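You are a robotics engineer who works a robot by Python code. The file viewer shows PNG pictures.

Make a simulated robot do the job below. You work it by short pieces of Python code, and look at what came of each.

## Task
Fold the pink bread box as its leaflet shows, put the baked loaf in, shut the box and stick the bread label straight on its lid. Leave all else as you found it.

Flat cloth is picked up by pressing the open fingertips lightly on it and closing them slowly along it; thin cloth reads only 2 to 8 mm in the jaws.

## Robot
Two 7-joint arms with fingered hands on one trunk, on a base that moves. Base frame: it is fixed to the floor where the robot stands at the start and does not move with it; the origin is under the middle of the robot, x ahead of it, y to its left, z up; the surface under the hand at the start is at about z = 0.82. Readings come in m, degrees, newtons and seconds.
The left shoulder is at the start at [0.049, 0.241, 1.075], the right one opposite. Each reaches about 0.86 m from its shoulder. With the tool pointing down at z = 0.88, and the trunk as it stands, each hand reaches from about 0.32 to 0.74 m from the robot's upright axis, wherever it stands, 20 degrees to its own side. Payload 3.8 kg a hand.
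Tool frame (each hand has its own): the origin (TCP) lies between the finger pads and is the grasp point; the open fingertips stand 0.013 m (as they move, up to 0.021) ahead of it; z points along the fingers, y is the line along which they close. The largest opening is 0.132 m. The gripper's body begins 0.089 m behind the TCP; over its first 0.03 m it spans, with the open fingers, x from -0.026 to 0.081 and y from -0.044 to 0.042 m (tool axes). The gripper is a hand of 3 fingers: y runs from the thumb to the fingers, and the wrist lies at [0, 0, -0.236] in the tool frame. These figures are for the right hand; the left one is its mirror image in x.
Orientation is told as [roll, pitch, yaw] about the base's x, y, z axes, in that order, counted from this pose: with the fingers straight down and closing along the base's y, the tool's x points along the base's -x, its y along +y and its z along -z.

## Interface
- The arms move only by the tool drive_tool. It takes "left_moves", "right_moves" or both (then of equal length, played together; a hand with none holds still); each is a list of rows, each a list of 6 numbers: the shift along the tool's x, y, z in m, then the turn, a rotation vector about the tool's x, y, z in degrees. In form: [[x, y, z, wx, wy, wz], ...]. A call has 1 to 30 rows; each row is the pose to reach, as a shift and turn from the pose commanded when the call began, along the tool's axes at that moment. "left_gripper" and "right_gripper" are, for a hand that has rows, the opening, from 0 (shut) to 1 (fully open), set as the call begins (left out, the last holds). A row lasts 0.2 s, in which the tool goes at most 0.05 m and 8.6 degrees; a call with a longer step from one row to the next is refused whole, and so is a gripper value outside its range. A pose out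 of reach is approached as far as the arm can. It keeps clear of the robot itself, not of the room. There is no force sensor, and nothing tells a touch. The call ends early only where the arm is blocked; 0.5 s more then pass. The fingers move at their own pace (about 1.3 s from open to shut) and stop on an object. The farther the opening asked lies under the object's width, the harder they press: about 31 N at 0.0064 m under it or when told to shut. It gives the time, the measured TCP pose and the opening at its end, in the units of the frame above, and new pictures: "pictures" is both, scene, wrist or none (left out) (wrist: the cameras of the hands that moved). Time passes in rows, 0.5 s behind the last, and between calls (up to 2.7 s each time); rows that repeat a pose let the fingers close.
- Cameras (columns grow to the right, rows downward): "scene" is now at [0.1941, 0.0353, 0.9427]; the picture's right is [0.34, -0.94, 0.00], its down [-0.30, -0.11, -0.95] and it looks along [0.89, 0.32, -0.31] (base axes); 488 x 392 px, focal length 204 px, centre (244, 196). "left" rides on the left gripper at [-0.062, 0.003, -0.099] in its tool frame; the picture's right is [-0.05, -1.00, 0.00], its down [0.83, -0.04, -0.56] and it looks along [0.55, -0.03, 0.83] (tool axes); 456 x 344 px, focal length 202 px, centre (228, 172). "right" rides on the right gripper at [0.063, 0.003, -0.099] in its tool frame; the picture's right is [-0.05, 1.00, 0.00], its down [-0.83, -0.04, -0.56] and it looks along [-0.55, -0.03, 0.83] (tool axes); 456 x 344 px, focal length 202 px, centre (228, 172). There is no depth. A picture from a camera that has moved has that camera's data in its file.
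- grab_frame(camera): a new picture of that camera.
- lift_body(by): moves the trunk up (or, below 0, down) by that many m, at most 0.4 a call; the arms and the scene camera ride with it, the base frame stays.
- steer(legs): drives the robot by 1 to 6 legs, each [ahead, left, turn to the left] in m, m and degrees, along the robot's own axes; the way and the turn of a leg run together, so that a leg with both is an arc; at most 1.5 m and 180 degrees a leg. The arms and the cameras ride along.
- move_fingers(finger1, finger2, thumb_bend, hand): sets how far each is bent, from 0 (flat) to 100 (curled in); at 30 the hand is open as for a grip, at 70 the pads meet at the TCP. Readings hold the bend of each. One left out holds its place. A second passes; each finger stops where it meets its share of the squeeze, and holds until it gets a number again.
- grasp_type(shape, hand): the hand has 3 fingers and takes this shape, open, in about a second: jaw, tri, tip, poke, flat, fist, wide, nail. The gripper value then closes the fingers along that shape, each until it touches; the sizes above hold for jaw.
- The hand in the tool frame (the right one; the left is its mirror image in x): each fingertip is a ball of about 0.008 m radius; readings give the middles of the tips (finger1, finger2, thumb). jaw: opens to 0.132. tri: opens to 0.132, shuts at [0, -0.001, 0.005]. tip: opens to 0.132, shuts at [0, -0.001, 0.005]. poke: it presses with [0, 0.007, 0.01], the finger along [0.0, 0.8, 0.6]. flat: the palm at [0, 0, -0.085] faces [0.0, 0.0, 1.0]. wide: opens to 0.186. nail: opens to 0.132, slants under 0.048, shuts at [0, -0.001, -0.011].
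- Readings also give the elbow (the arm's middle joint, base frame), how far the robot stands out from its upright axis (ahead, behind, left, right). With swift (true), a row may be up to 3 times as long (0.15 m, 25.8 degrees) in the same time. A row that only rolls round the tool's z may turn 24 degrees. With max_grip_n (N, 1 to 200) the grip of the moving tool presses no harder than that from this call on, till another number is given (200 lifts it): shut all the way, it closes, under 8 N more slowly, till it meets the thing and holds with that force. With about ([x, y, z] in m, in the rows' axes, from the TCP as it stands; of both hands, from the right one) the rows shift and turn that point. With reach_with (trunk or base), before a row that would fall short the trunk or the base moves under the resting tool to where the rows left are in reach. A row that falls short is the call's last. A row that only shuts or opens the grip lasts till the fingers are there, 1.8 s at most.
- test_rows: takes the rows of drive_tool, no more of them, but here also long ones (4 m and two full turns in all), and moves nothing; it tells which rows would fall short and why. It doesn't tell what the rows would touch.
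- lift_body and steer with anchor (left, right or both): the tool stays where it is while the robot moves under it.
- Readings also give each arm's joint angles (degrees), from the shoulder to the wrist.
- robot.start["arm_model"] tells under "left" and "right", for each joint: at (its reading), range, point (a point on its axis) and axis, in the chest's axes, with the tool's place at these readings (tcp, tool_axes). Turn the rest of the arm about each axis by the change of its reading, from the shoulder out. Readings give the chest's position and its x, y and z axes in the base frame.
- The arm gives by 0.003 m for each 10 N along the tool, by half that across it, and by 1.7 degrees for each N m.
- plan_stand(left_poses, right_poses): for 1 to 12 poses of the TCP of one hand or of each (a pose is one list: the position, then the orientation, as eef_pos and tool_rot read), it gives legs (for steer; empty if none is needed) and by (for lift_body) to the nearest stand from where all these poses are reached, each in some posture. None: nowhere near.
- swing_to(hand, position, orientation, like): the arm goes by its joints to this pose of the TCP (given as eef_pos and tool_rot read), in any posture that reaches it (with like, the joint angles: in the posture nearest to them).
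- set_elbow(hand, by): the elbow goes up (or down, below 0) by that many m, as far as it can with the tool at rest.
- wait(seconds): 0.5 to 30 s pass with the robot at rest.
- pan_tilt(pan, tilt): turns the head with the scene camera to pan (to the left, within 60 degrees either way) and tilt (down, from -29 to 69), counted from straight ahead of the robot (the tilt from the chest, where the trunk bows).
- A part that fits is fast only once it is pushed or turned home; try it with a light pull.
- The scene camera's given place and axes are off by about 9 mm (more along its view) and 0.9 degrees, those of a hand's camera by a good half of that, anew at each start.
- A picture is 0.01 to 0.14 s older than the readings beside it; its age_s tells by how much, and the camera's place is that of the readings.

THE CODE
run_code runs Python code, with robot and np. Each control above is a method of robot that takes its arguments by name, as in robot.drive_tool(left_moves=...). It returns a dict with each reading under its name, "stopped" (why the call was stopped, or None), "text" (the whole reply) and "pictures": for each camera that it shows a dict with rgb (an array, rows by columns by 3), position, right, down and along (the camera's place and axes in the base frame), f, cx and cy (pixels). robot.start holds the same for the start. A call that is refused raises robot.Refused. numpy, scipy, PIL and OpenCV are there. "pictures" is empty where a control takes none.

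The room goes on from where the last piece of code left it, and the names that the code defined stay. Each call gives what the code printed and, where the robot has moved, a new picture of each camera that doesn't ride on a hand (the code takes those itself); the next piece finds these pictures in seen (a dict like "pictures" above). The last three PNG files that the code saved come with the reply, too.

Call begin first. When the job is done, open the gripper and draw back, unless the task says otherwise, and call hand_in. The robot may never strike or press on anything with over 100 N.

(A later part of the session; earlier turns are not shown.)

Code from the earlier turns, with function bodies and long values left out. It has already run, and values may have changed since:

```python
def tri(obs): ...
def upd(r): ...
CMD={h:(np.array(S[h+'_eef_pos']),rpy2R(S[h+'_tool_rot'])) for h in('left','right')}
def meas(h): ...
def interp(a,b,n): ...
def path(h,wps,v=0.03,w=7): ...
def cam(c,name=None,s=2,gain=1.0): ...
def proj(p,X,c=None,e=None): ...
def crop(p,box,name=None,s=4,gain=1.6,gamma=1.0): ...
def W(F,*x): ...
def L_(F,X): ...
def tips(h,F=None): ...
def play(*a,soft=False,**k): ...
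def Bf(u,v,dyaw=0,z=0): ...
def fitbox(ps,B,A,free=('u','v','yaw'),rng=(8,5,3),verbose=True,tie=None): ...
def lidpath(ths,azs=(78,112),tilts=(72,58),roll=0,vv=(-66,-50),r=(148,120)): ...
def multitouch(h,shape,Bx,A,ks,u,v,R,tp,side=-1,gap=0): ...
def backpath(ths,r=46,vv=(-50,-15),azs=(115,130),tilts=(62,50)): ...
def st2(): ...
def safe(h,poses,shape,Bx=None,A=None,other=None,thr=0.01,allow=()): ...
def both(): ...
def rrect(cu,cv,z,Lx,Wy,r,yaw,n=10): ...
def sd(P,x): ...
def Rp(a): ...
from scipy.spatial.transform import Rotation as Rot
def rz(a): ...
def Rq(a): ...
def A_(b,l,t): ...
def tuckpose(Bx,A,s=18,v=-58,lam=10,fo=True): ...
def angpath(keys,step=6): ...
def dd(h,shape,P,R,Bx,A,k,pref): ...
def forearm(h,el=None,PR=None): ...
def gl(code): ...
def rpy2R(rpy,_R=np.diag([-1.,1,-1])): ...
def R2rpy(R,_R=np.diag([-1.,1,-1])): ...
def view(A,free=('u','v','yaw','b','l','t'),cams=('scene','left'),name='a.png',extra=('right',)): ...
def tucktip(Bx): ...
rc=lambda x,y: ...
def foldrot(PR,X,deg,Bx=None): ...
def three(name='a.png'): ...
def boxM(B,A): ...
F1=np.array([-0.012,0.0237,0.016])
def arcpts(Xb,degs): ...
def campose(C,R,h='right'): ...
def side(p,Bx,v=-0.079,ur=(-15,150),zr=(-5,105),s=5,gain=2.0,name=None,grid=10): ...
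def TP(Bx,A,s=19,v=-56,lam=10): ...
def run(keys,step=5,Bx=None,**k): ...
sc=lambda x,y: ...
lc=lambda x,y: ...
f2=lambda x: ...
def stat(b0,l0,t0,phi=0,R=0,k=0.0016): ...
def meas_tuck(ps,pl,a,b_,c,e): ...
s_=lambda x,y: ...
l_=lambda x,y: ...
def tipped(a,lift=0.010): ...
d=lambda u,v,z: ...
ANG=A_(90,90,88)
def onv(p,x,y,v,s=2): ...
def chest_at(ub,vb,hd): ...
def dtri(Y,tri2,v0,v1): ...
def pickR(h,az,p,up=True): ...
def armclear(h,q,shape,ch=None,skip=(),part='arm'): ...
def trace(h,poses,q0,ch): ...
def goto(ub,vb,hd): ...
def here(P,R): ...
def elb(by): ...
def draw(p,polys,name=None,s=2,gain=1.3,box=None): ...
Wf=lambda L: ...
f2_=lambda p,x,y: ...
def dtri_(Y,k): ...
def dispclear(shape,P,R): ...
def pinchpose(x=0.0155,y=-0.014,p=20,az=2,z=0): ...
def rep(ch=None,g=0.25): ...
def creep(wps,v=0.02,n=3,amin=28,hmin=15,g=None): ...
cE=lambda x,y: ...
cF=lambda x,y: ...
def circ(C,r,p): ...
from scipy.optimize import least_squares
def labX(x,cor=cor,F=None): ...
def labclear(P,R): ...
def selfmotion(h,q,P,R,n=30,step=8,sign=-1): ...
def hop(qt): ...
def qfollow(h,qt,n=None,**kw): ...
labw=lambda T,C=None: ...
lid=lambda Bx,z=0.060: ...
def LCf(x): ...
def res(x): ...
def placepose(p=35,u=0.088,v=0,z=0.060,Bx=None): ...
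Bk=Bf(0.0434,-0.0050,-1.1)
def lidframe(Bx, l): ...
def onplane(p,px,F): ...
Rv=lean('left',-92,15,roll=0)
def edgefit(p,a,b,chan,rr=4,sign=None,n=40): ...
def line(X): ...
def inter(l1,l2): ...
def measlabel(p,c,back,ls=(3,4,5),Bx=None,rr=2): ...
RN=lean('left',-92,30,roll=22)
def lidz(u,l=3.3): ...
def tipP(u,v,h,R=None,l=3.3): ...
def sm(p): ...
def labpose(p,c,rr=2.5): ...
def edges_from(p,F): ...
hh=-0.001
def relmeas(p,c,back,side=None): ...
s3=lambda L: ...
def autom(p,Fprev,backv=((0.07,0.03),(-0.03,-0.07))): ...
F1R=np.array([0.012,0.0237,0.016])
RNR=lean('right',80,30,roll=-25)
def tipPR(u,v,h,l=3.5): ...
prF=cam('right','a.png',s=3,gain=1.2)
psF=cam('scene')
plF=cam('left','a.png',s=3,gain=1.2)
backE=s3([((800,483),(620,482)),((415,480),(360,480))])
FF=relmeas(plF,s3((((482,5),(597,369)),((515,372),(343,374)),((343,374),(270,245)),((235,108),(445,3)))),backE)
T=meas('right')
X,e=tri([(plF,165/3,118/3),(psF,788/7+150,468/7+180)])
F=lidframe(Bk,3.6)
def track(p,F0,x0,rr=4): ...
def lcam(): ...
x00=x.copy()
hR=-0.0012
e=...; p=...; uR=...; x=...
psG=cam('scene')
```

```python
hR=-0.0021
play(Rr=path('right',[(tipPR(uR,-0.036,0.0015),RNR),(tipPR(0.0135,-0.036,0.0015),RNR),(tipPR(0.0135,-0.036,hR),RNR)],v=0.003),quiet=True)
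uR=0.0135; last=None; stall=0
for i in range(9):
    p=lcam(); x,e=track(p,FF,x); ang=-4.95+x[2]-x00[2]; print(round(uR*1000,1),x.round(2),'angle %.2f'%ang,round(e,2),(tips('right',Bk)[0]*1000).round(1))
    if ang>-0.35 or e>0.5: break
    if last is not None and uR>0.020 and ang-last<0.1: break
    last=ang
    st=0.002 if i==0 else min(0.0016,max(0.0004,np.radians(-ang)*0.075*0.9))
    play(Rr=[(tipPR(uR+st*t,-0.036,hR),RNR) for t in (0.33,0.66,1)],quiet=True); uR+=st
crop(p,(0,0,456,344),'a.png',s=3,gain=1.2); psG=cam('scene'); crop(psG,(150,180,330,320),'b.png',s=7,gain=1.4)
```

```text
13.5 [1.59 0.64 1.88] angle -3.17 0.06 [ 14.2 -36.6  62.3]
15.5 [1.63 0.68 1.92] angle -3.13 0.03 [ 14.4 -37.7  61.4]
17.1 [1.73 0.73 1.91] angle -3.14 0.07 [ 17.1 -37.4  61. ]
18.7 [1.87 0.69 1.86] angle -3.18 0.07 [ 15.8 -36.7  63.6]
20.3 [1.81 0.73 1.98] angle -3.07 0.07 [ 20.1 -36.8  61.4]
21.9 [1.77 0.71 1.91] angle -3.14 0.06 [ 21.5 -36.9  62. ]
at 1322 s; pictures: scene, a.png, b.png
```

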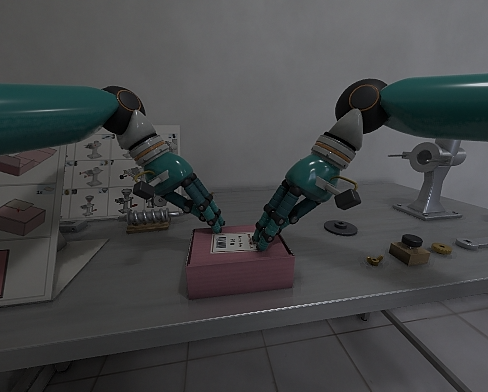

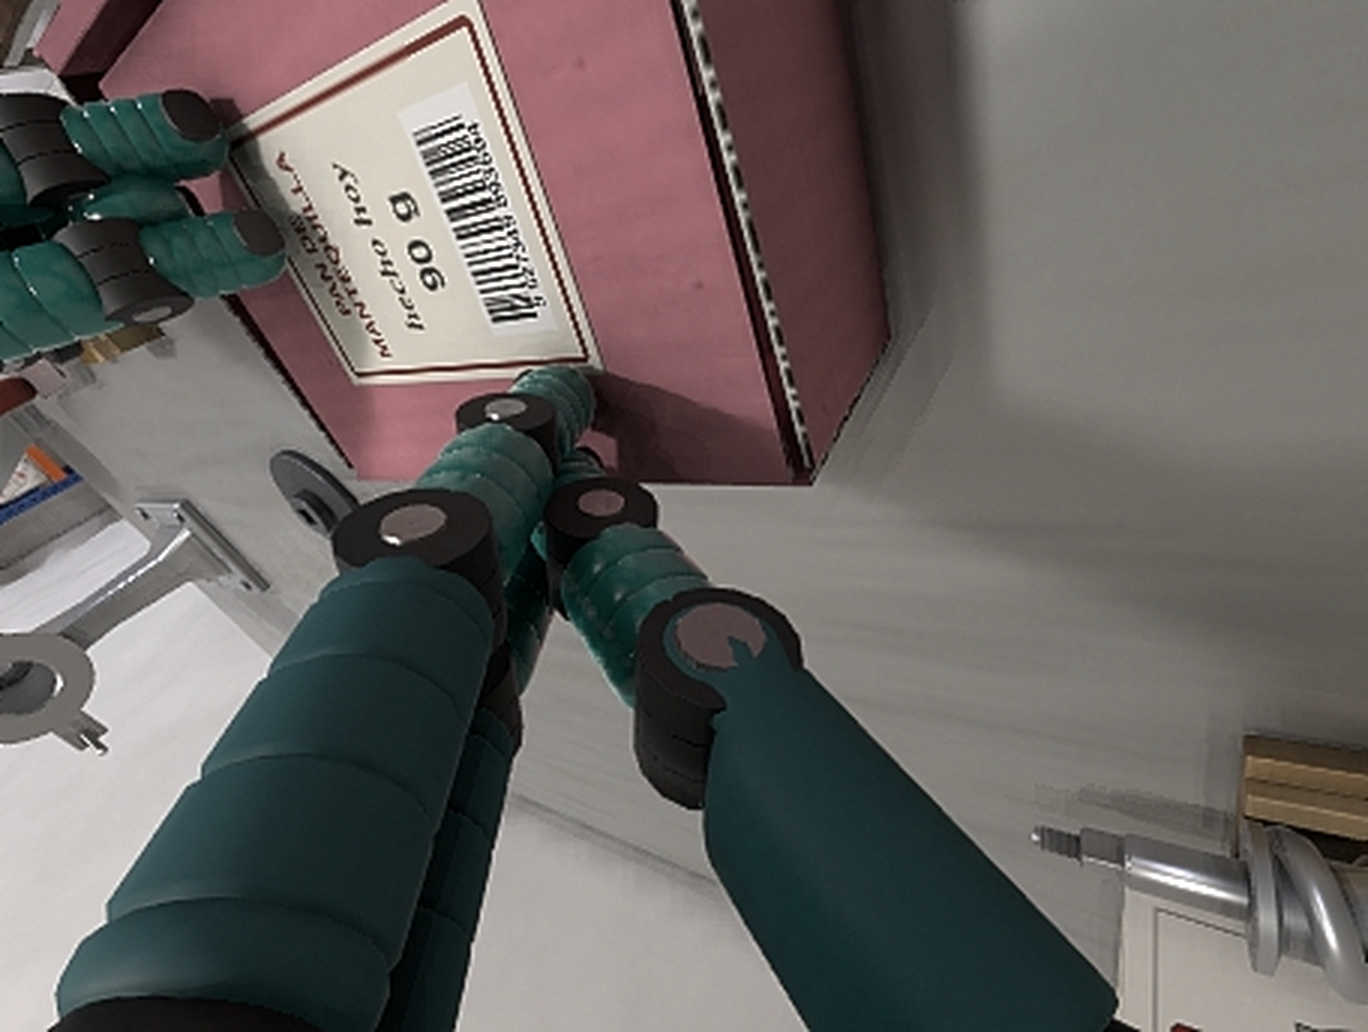

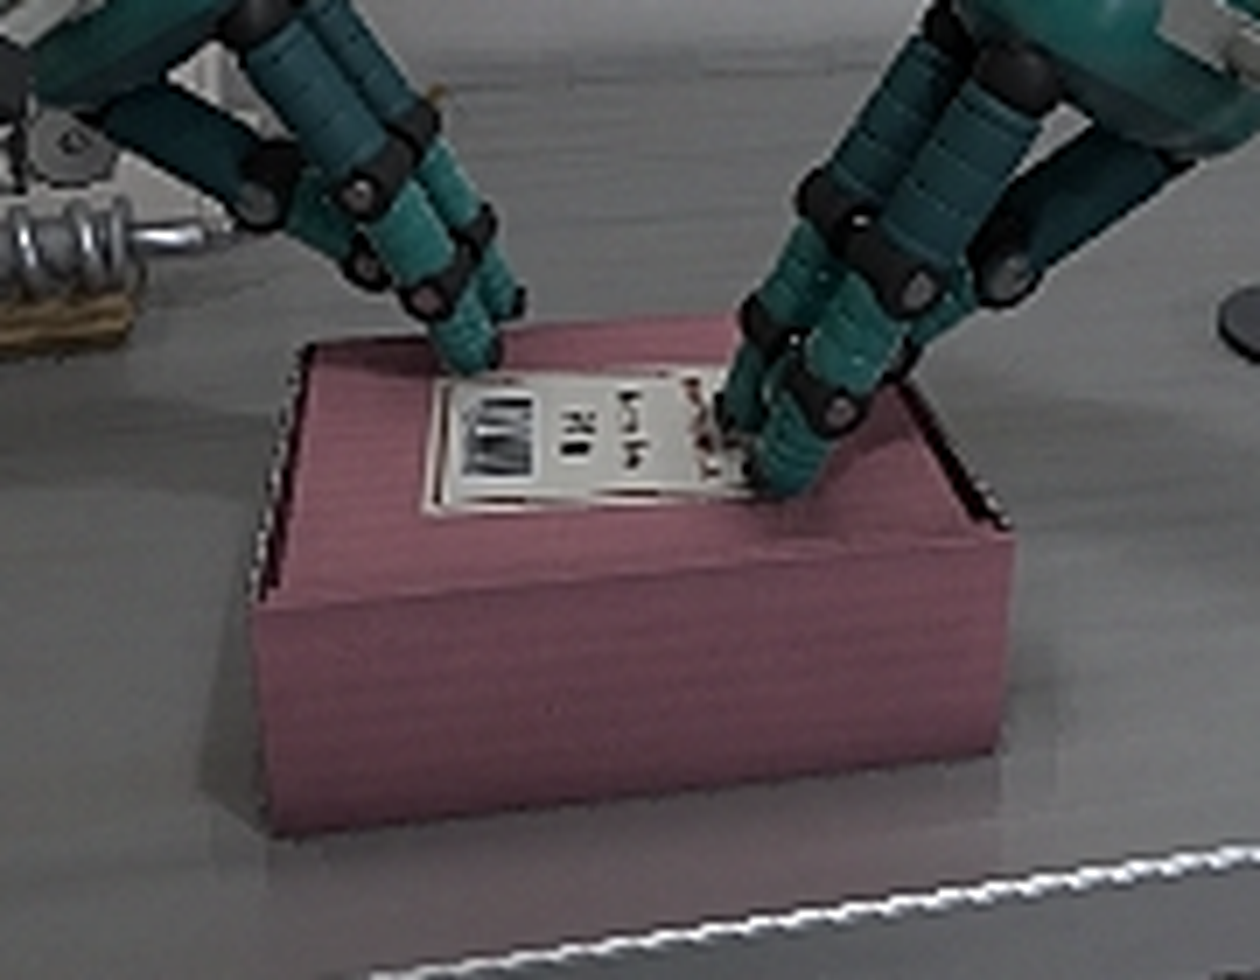

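```python
prG=cam('right'); crop(prG,(220,100,330,190),'b.png',s=10,gain=1.3)
T=meas('right'); F=lidframe(Bk,4); print((L_(F,T[0]+T[1]@F1R)*1000).round(1))
print(L_(Bk,CMD['left'][0]+CMD['left'][1]@F1)*1000)
plG=cam('left'); eG=s3((((482,5),(604,372)),((515,376),(354,384)),((354,384),(305,290)),((245,118),(445,5))))
FG=relmeas(plG,eG,s3([((800,485),(620,484)),((415,481),(360,481))]))
print('right tip in label frame',(L_(FG,T[0]+T[1]@F1R)*1000).round(1))
crop(plG,(20,10,140,110),'a.png',s=10,gain=1.4)
```

```text
[ 21.3 -37.1   8.1]
[89.5    34.     65.5873]
[-4.3 -0.2  0.4] [-0.3  0.  -3.4] tip [30.7 38.3  5.9] 0.06
   label turn vs back edge -3.15 deg, centre to back edge 58.2 mm
right tip in label frame [-32.2 -38.9   6.3]
at 1322 s; pictures: b.png, a.png
```

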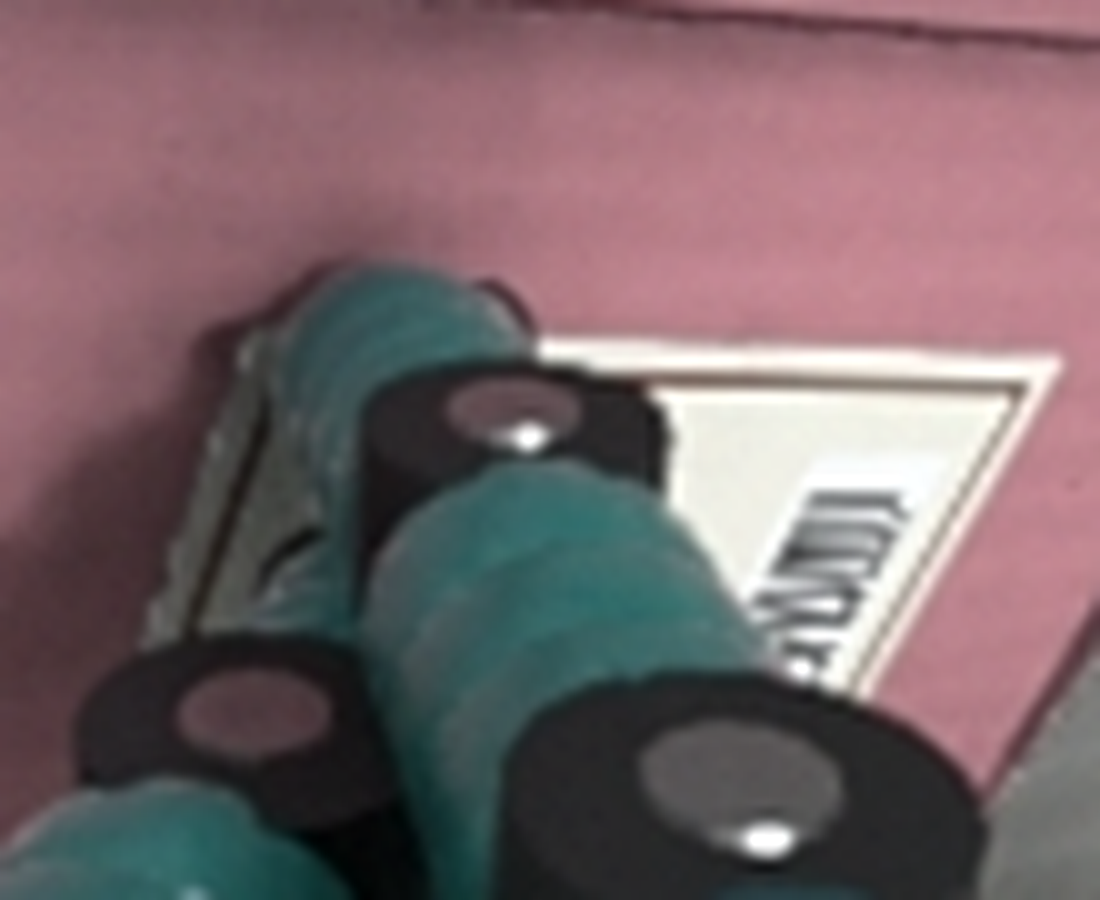

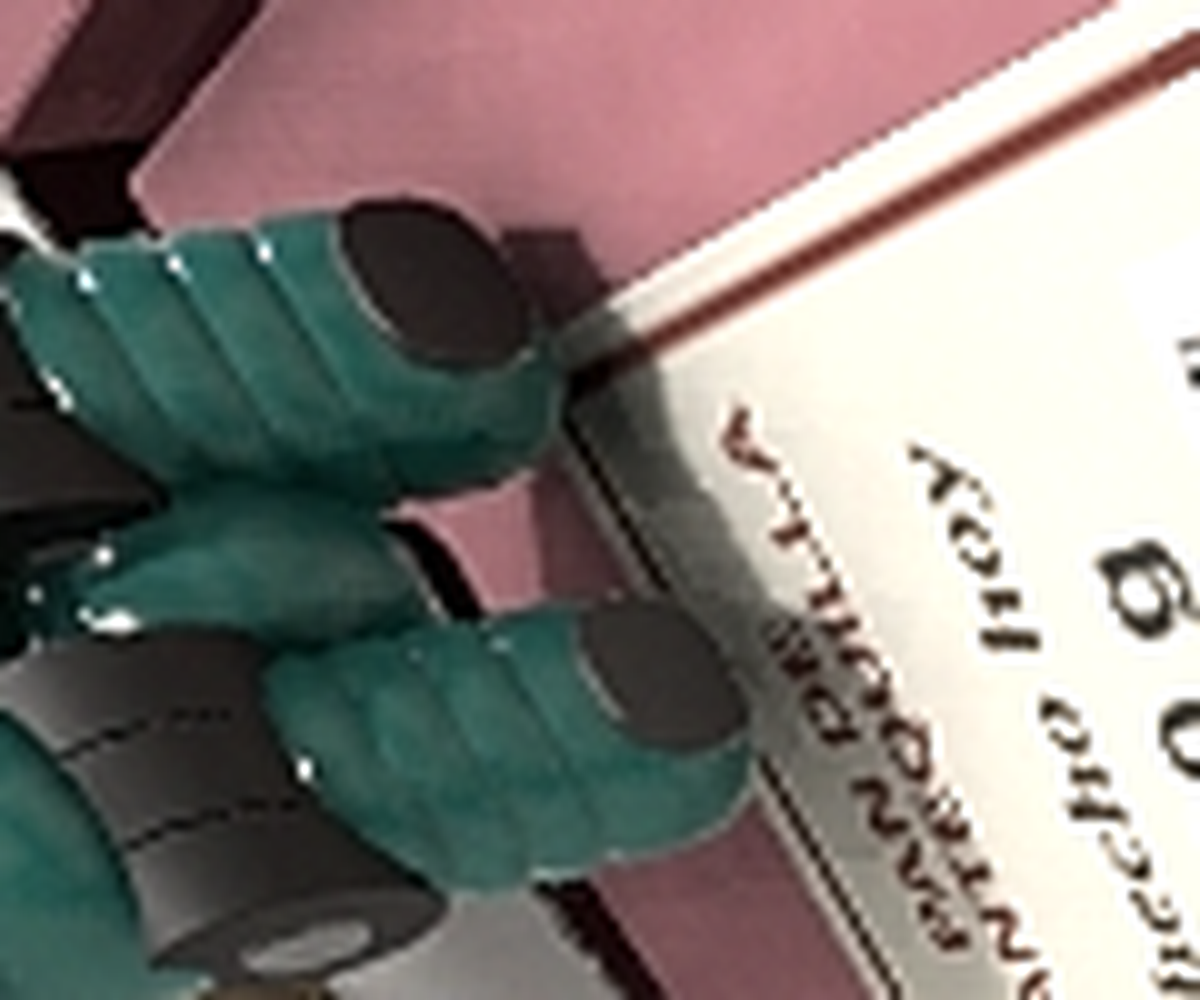

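```python
play(L=[(tipP(u,0.034,hh-0.0003),RN) for u in np.linspace(0.0895,0.0873,5)],quiet=True)
plH=cam('left','a.png',s=3,gain=1.2)
def autorel(p,Fprev):
    x,e=track(p,Fprev,[0,0,0],rr=5); F=(W(Fprev,x[0]/1000,x[1]/1000,0),Fprev[1]@rz(x[2]))
    im=p['rgb'].astype(float); RG=im[...,0]-im[...,1]; Eb=[]
    for va,vb in ((0.07,0.04),(-0.035,-0.07)):
        qa,qb=proj(p,W(Bk,0.1125,va,0.060)),proj(p,W(Bk,0.1125,vb,0.060)); Eb.append(edgefit(p,qa,qb,RG,rr=6))
    m,t=line(np.array([onplane(p,q,F)[:2] for q in np.vstack(Eb)])*1000); t=t*np.sign(t[1])
    print(x.round(2),round(e,2),'turn %.2f, centre to back %.1f'%(np.degrees(np.arctan2(t[0],t[1])),m[0]*t[1]-m[1]*t[0])); return F
autorel(plG,FG); FH=autorel(plH,FG)
psG=cam('scene'); crop(psG,(150,180,330,320),'b.png',s=7,gain=1.4)
```

```text
[-0.01 -0.05 -0.02] 0.07 turn -3.11, centre to back 58.1
[-1.01  0.51  0.1 ] 0.09 turn -2.92, centre to back 58.0
at 1323 s; pictures: scene, a.png, b.png
```

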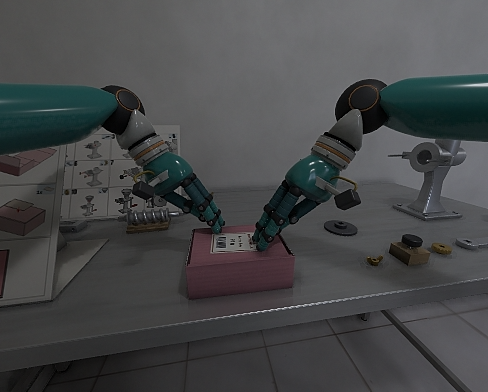

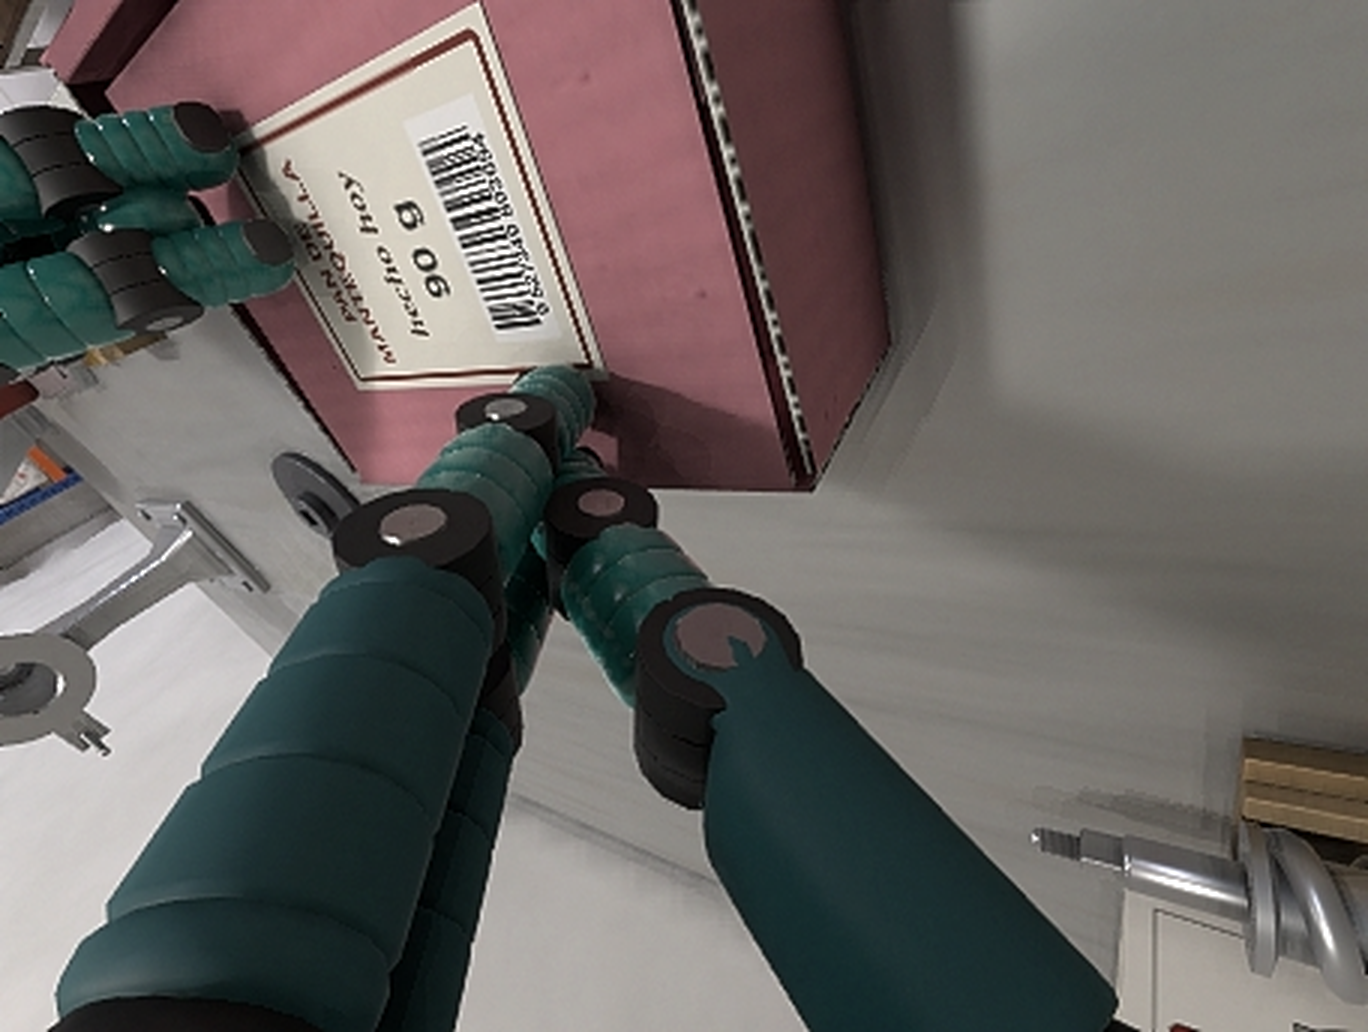

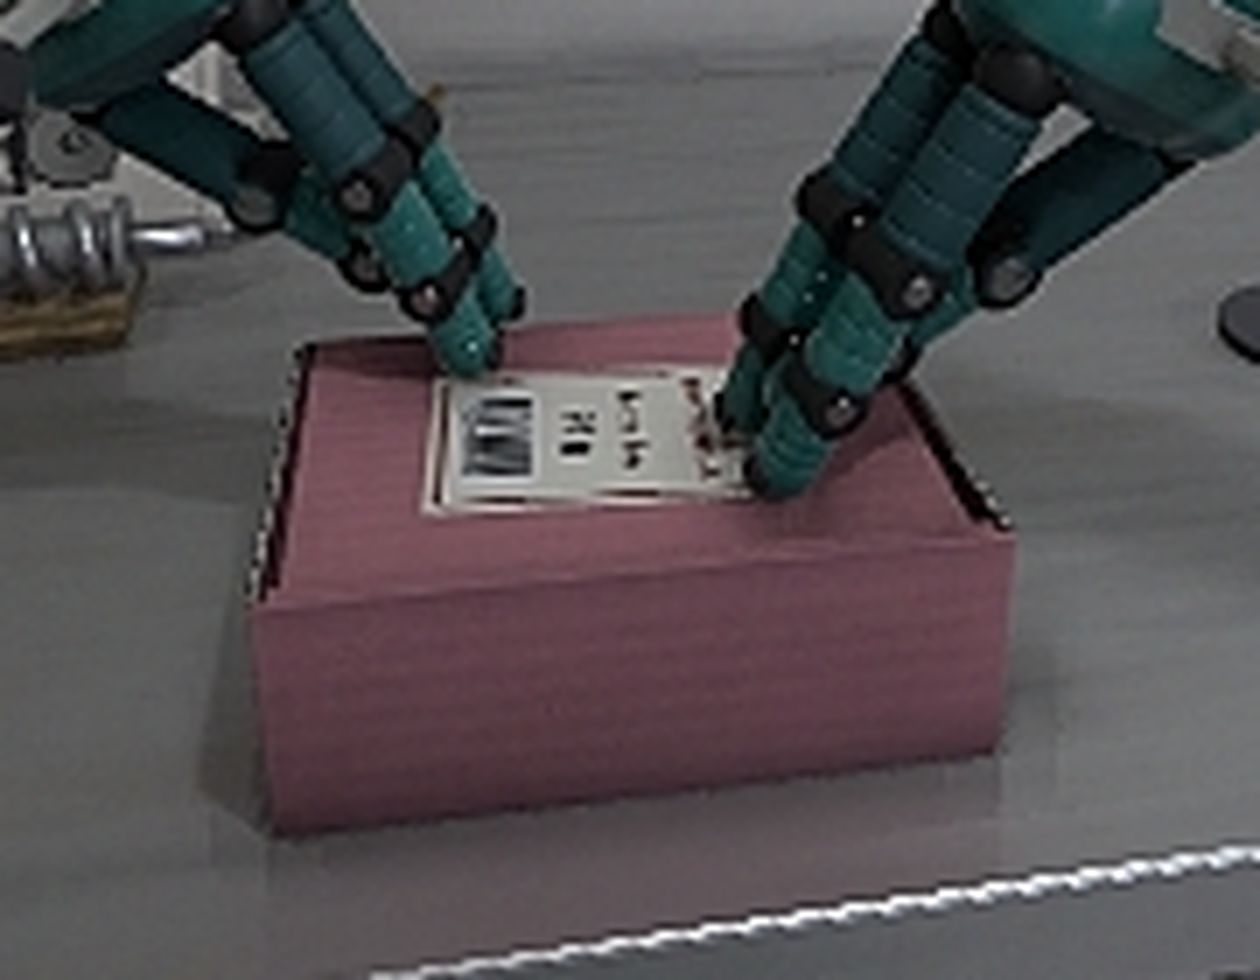

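```python
hL=hh-0.0010
play(L=path('left',[(tipP(0.0873,0.034,0.001),RN),(tipP(0.0945,0.034,0.001),RN),(tipP(0.0945,0.034,hL),RN)],v=0.002),quiet=True)
uL=0.0945; F=FH
for i in range(5):
    p=cam('left'); print(round(uL*1000,1),(tips('left',Bk)[0]*1000).round(1),end=' '); F=autorel(p,F)
    play(L=[(tipP(uL-0.0018*t,0.034,hL),RN) for t in (0.33,0.66,1)],quiet=True); uL-=0.0018
plI=cam('left','a.png',s=3,gain=1.2); F=autorel(plI,F)
psG=cam('scene'); crop(psG,(150,180,330,320),'b.png',s=7,gain=1.4)
```

```text
94.5 [93.8 34.6 63.8] [-0.11  0.23  0.73] 0.3 turn -2.28, centre to back 57.9
92.7 [92.5 33.6 64. ] [-1.71 -1.17 -0.86] 0.07 turn -3.34, centre to back 58.4
90.9 [92.  33.2 63. ] [-0.68 -0.11 -0.37] 0.19 turn -3.69, centre to back 58.5
89.1 [88.8 34.  64.8] [-1.61  0.72  1.16] 0.3 turn -2.62, centre to back 58.2
87.3 [87.  35.9 64.3] [0.77 2.28 1.03] 0.28 turn -2.14, centre to back 57.9
[-0.84 -5.11 -2.35] 0.3 turn -4.25, centre to back 58.5
at 1330 s; pictures: scene, a.png, b.png
```

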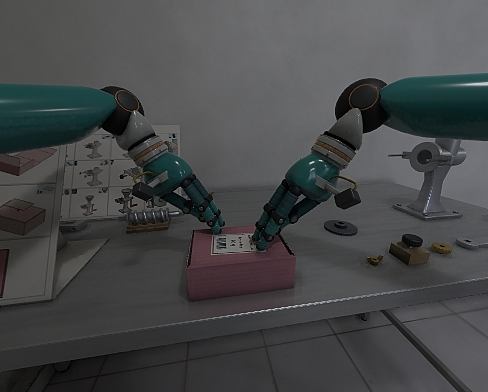

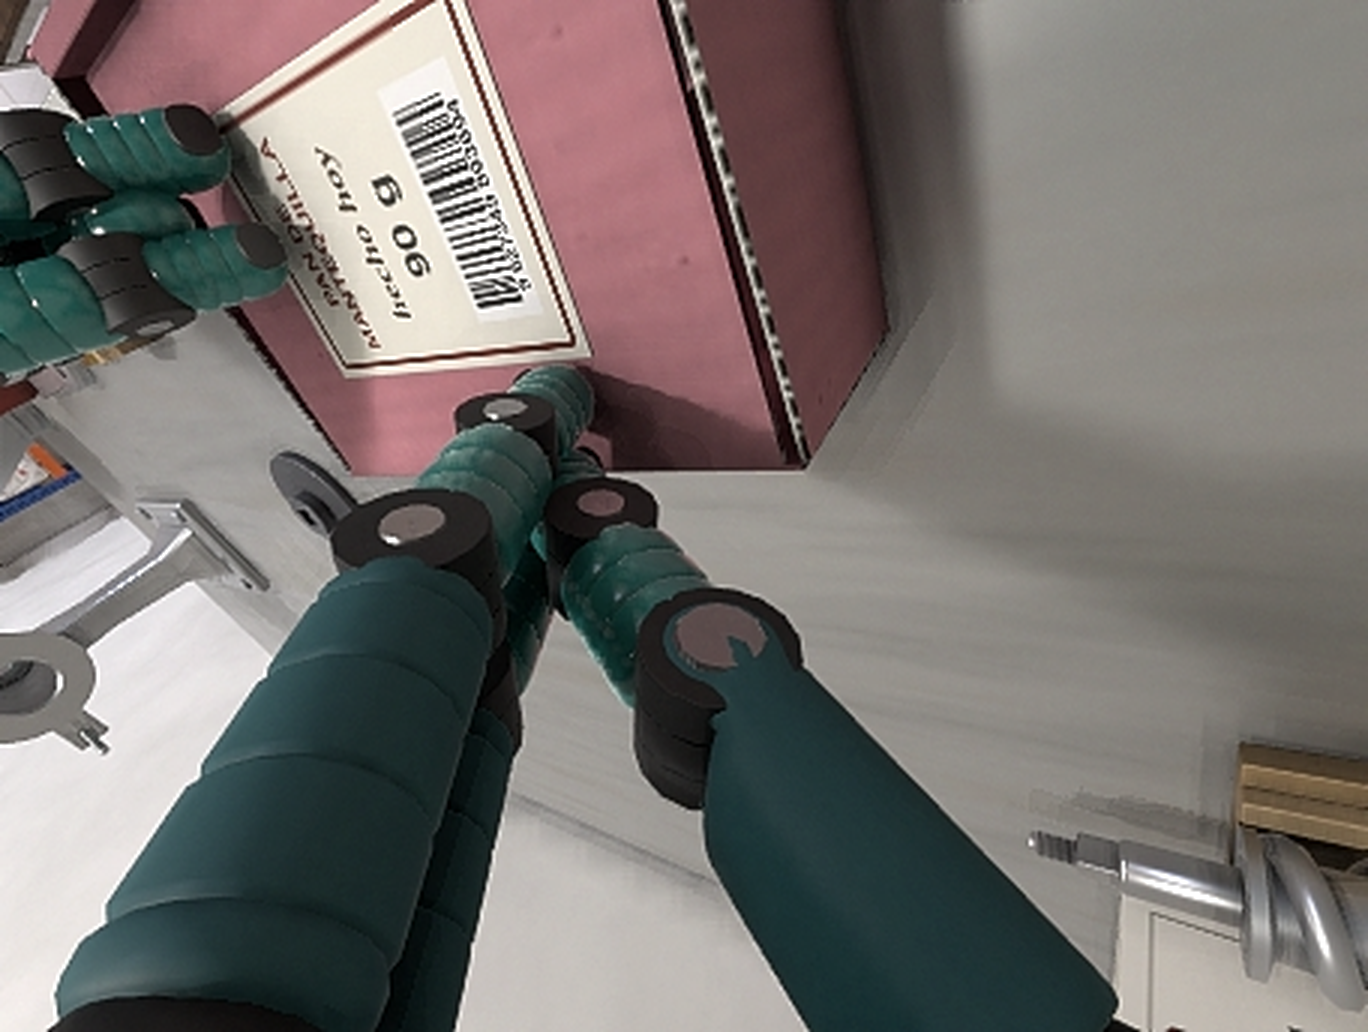

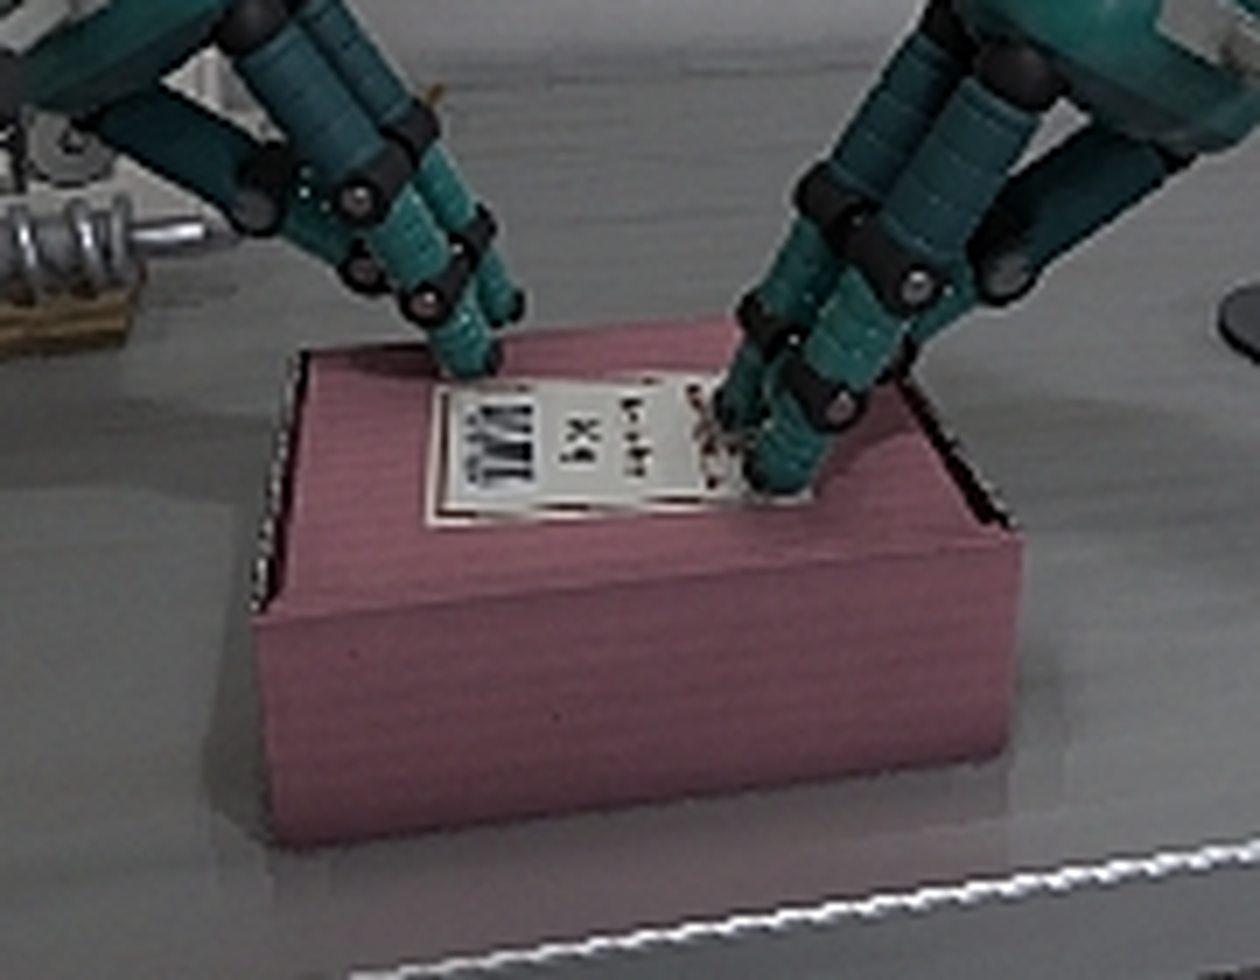

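```python
Pl,Rl=CMD['left']; Pr,Rr_=CMD['right']
play(L=interp((Pl,Rl),(Pl+np.array([0,0,0.012]),Rl),4),Rr=interp((Pr,Rr_),(Pr+np.array([0,0,0.012]),Rr_),4),quiet=True)
Pl,Rl=CMD['left']; Pr,Rr_=CMD['right']
Lv=(W(Bk,0.080,0.03,0.14),Rv); Rw=(Pr+d(0.03,-0.09,0.05),Rr_)
play(L=interp((Pl,Rl),Lv,7),Rr=interp((Pr,Rr_),Rw,7)); upd(robot.wait(seconds=0.6))
plJ=cam('left','a.png',s=3,gain=1.2); psJ=cam('scene'); crop(psJ,(150,180,330,320),'b.png',s=7,gain=1.4); prJ=cam('right','c.png',s=3,gain=1.2)
```

```text
left [0.3418, 0.0213, 0.9583] [15.1, 0.3, -176.2] gap 0.0002 err [-0.2  1.6 -3.2] elb [0.1185, 0.2796, 1.1245] q [88.0, 24.6, -50.2, 65.7, 79.5, -91.5, -37.3]
right [0.345, -0.1621, 0.951] [27.8, -12.0, 17.5] gap 0.0003 err [-0.3 -0.3  1.6] elb [0.0904, -0.4488, 1.118] q [66.7, 62.9, -43.0, 87.2, 100.5, -77.5, -71.2]
at 1334 s; pictures: scene, a.png, b.png, c.png
```

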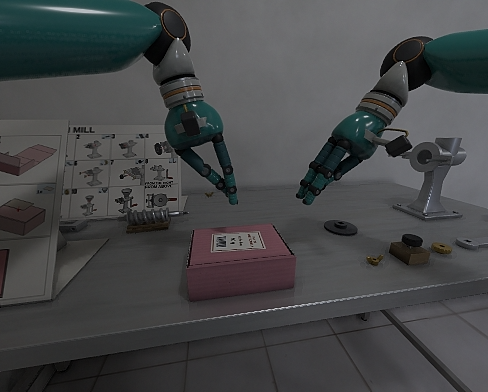

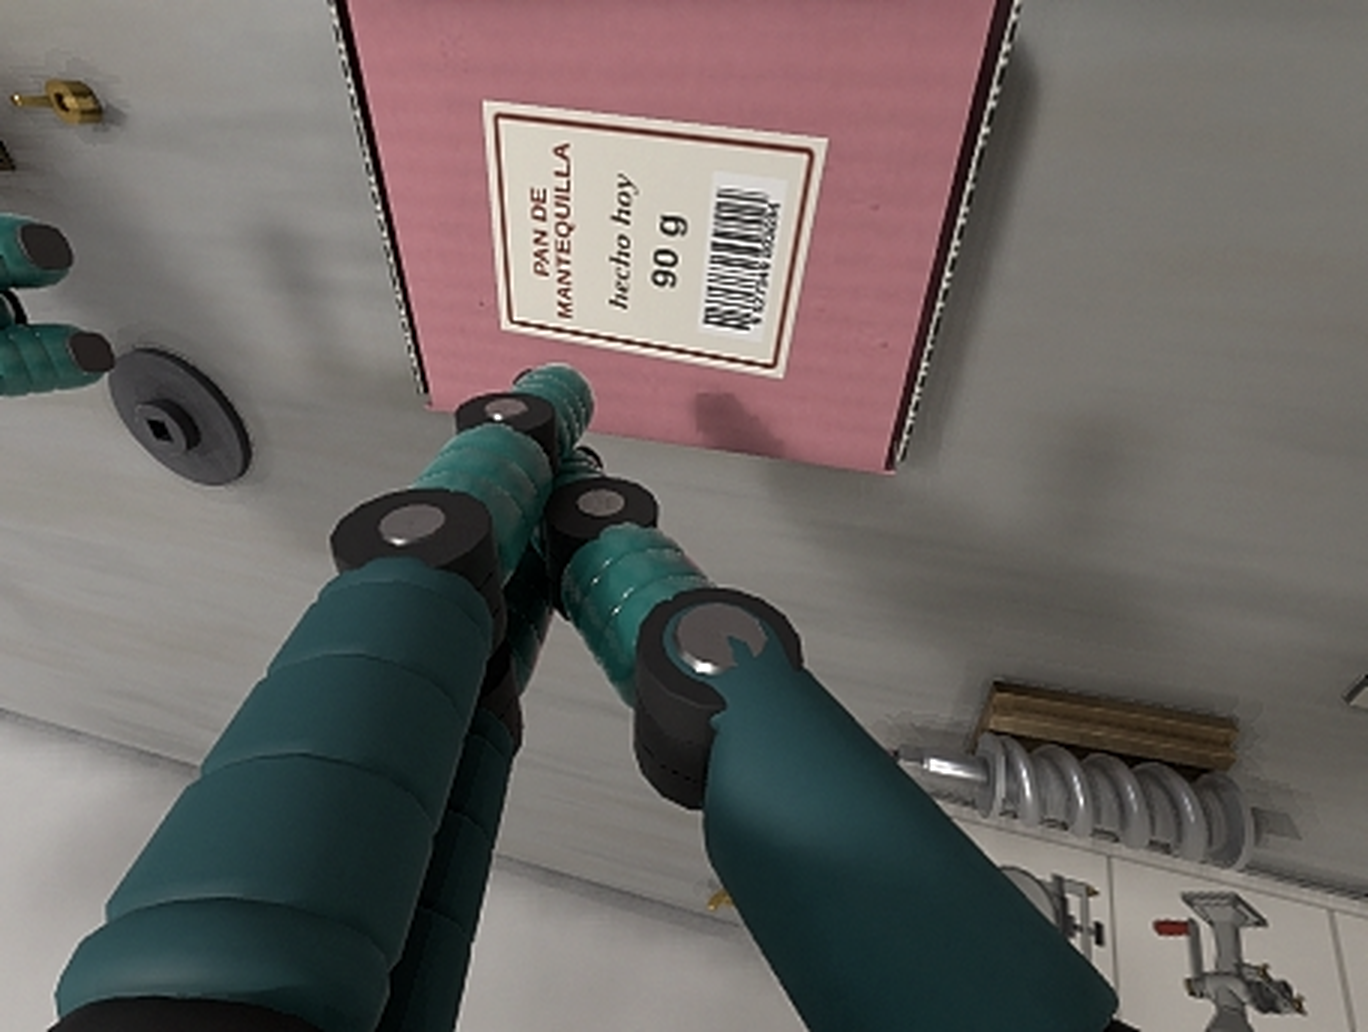

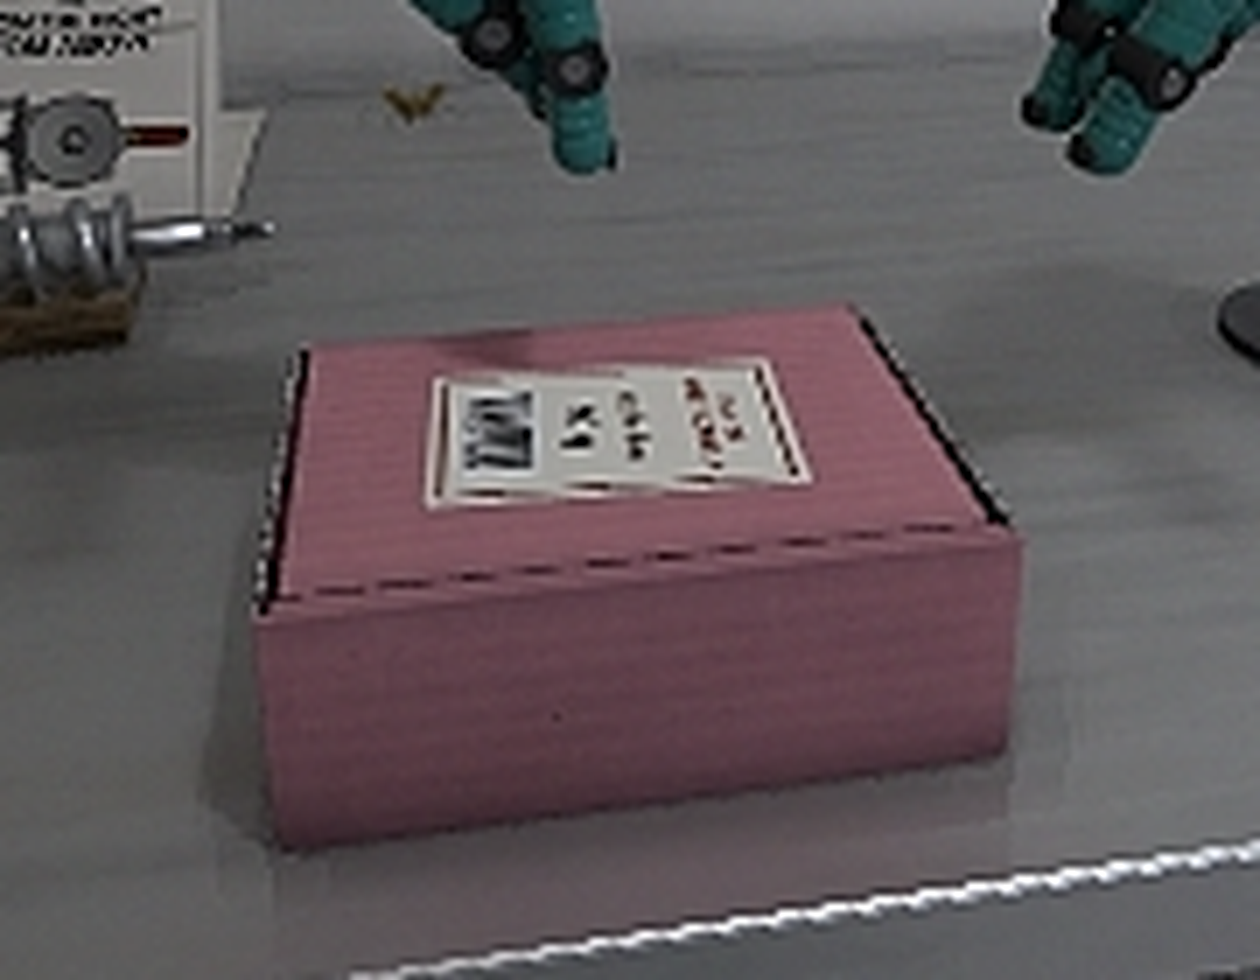

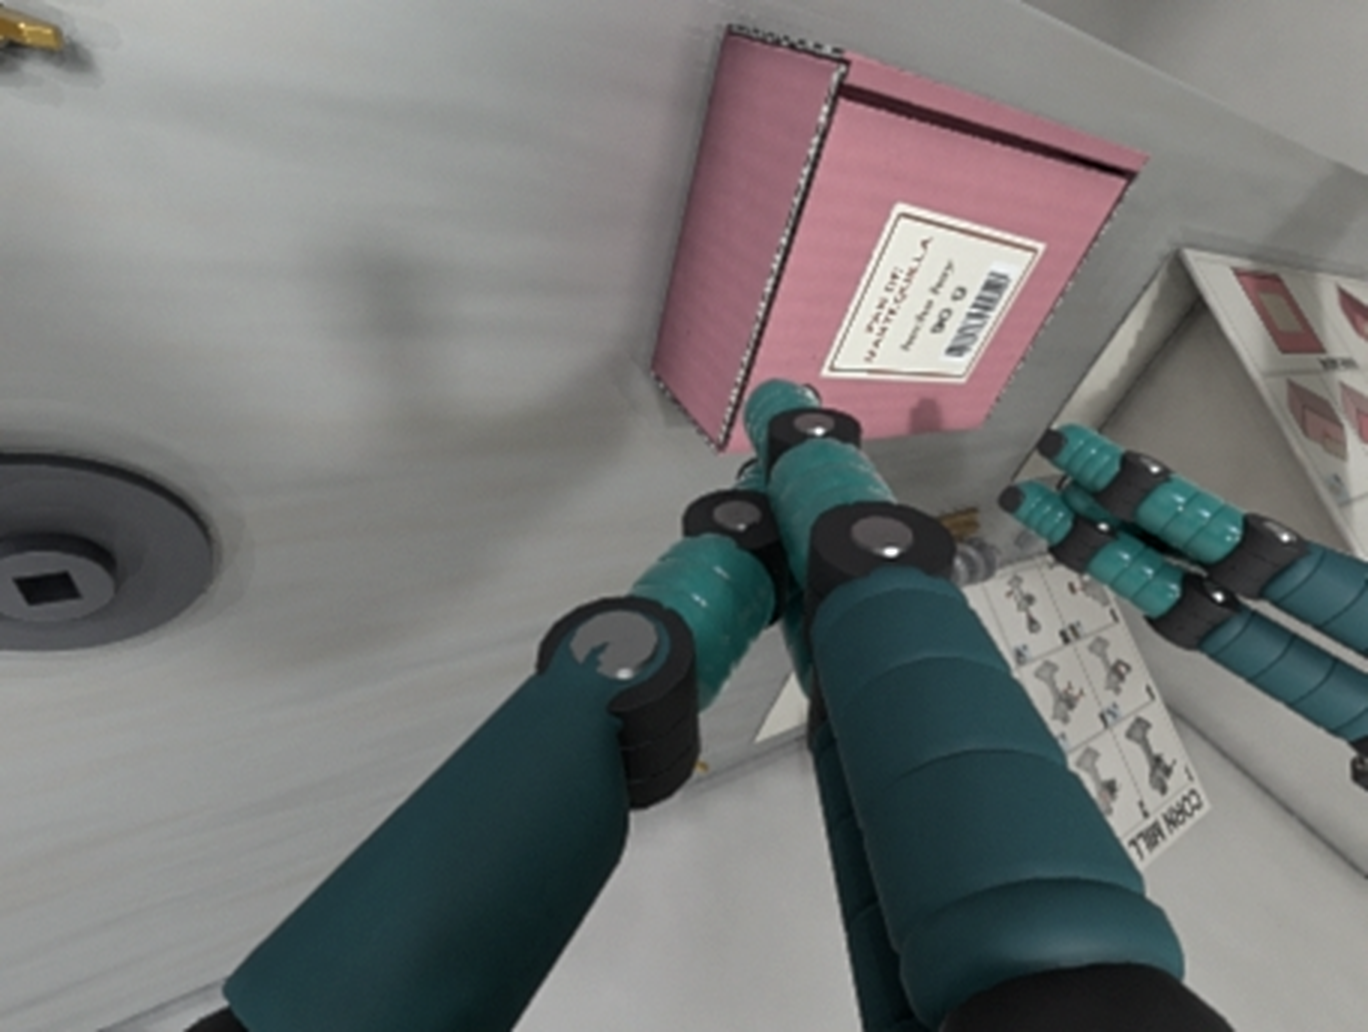

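```python
cJ=np.array([(828,138),(783,378),(501,328),(483,99)])/3; cJe=[(cJ[i],cJ[(i+1)%4]) for i in range(4)]
FJ_=relmeas(plJ,cJe,s3([((888,473),(615,435)),((458,412),(430,408))]))
measlabel(plJ,cJ,s3([((888,473),(615,435))]),ls=(0,1,2,3))
print([(onplane(plJ,np.array(c)/3,FJ_)*1000).round(1) for c in ((885,465),(993,5),(430,400),(350,5))])
Bk,An=fitbox([plJ,prJ],Bk,ANG,free=('u','v','yaw')); fitbox([psJ],Bk,ANG,free=('u','v','yaw'))
```

```text
[-8.7 -0.2  1.6] [-0.   2.1 -2.4] tip [17.6  5.6 68.9] 0.06
   label turn vs back edge -3.46 deg, centre to back edge 58.1 mm
0 [[23.3, 45.9], [82.3, 43.3], [78.3, -45.2], [19.5, -42.3]] sides [np.float64(59.1), np.float64(88.6), np.float64(58.9), np.float64(88.3)] ang [np.float64(-2.5), np.float64(-2.6), np.float64(-2.8), np.float64(-2.5)] back 0.9 [108.3  33.4] ctr [50.9  0.4]
1 [[23.3, 45.8], [82.5, 43.3], [78.5, -45.5], [19.5, -43.3]] sides [np.float64(59.3), np.float64(88.9), np.float64(59.1), np.float64(89.2)] ang [np.float64(-2.5), np.float64(-2.6), np.float64(-2.2), np.float64(-2.5)] back 0.9 [108.4  33.4] ctr [51.   0.1]
2 [[23.3, 45.8], [82.7, 43.3], [78.7, -45.9], [19.5, -44.2]] sides [np.float64(59.5), np.float64(89.2), np.float64(59.3), np.float64(90.0)] ang [np.float64(-2.4), np.float64(-2.6), np.float64(-1.6), np.float64(-2.5)] back 0.9 [108.4  33.4] ctr [51.1 -0.3]
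3 [[23.3, 45.7], [82.9, 43.2], [78.9, -46.2], [19.4, -45.1]] sides [np.float64(59.7), np.float64(89.6), np.float64(59.5), np.float64(90.9)] ang [np.float64(-2.4), np.float64(-2.6), np.float64(-1.1), np.float64(-2.5)] back 0.9 [108.5  33.4] ctr [51.1 -0.6]
[array([50.5, 79.4,  0. ]), array([-56. ,  72.9,   0. ]), array([ 59. , -74.1,   0. ]), array([-47. , -80.1,   0. ])]
fit {'u': 38.7, 'v': -6.9, 'yaw': -0.0} med 0.32 {'sL': 45, 'b': 59, 'l': 82, 'sR': 46, 'floor': 26, 'f': 47, 'r': 32}
fit {'u': 36.7, 'v': -4.2, 'yaw': -0.5} med 0.37 {'floor': 35, 'sL': 41, 'eL': 20, 'f': 53, 'r': 2, 'b': 38, 'l': 74, 'sR': 35, 'eR': 22}
at 1334 s; pictures: none, as the robot has not moved
```

```python
Bk=Bf(0.0390,-0.0062,-0.15)
lq=1.6
pl=path('left',[(tipP(0.095,0.034,0.012,l=lq),RN),(tipP(0.095,0.034,0.003,l=lq),RN)],v=0.012,w=5)
safe('left',pl[:-1],'flat',Bk,ANG,other=('flat',*meas('right')),thr=0.006)
play(L=pl,quiet=True); upd(robot.wait(seconds=0.5))
def pnp(p,Fprev):
    # robust label pose (6 dof) from edge tracking, then the back edge in its plane
    im=p['rgb'].astype(float); RG=im[...,0]-im[...,1]
    x,e=track(p,Fprev,[0,0,0],rr=6); F0=(W(Fprev,x[0]/1000,x[1]/1000,0),Fprev[1]@rz(x[2]))
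    segs=(((-0.026,0.045),(0.027,0.045),1,45),((0.03,0.012),(0.03,-0.043),0,30),((0.028,-0.045),(-0.028,-0.045),1,-45),((-0.03,-0.040),(-0.03,0.035),0,-30))
    def Fx(x): return (W(F0,*x[:3]),F0[1]@Rot.from_rotvec(x[3:6]).as_matrix())
    x=np.zeros(6)
    for rr in (4,2):
        F=Fx(x); E=[]
        for a,b,ax,val in segs:
            e=edgefit(p,proj(p,W(F,*a,0)),proj(p,W(F,*b,0)),RG,rr=rr,n=30); E.append((e[e[:,1]>3],ax,val))
        so=least_squares(lambda x:np.r_[[onplane(p,q,Fx(x))[ax]*1000-val for e,ax,val in E for q in e],np.degrees(x[3:5])*0.5],x,loss='cauchy',f_scale=0.25,x_scale=[.001]*3+[.01]*3); x=so.x
    F=Fx(x); Eb=[]; Q=rz(3.3)
    for va,vb in ((0.07,0.045),(-0.035,-0.07)):
        qa,qb=[proj(p,F[0]+F[1]@Q@np.array([0.058,v,0])) for v in (va,vb)]; Eb.append(edgefit(p,qa,qb,RG,rr=7))
    m,t=line(np.array([onplane(p,q,F)[:2] for q in np.vstack(Eb)])*1000); t=t*np.sign(t[1]); T=p['tool']
    ang=np.degrees(np.arctan2(t[0],t[1])); dist=m[0]*t[1]-m[1]*t[0]; tp=L_(F,T[0]+T[1]@F1)*1000
    print('turn %.2f back %.1f'%(ang,dist),'tip',tp.round(1),'sink %.1f'%np.degrees(np.arcsin(F[1][2,0])),'res %.2f'%np.median(np.abs(so.fun))); return F,ang,dist,tp
p=cam('left','a.png',s=3,gain=1.2); F,ang,dist,tp=pnp(p,FJ_)
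```

```text
turn -3.33 back 58.3 tip [39.2 38.   9.4] sink 0.7 res 0.05
at 1336 s; pictures: scene, a.png
```

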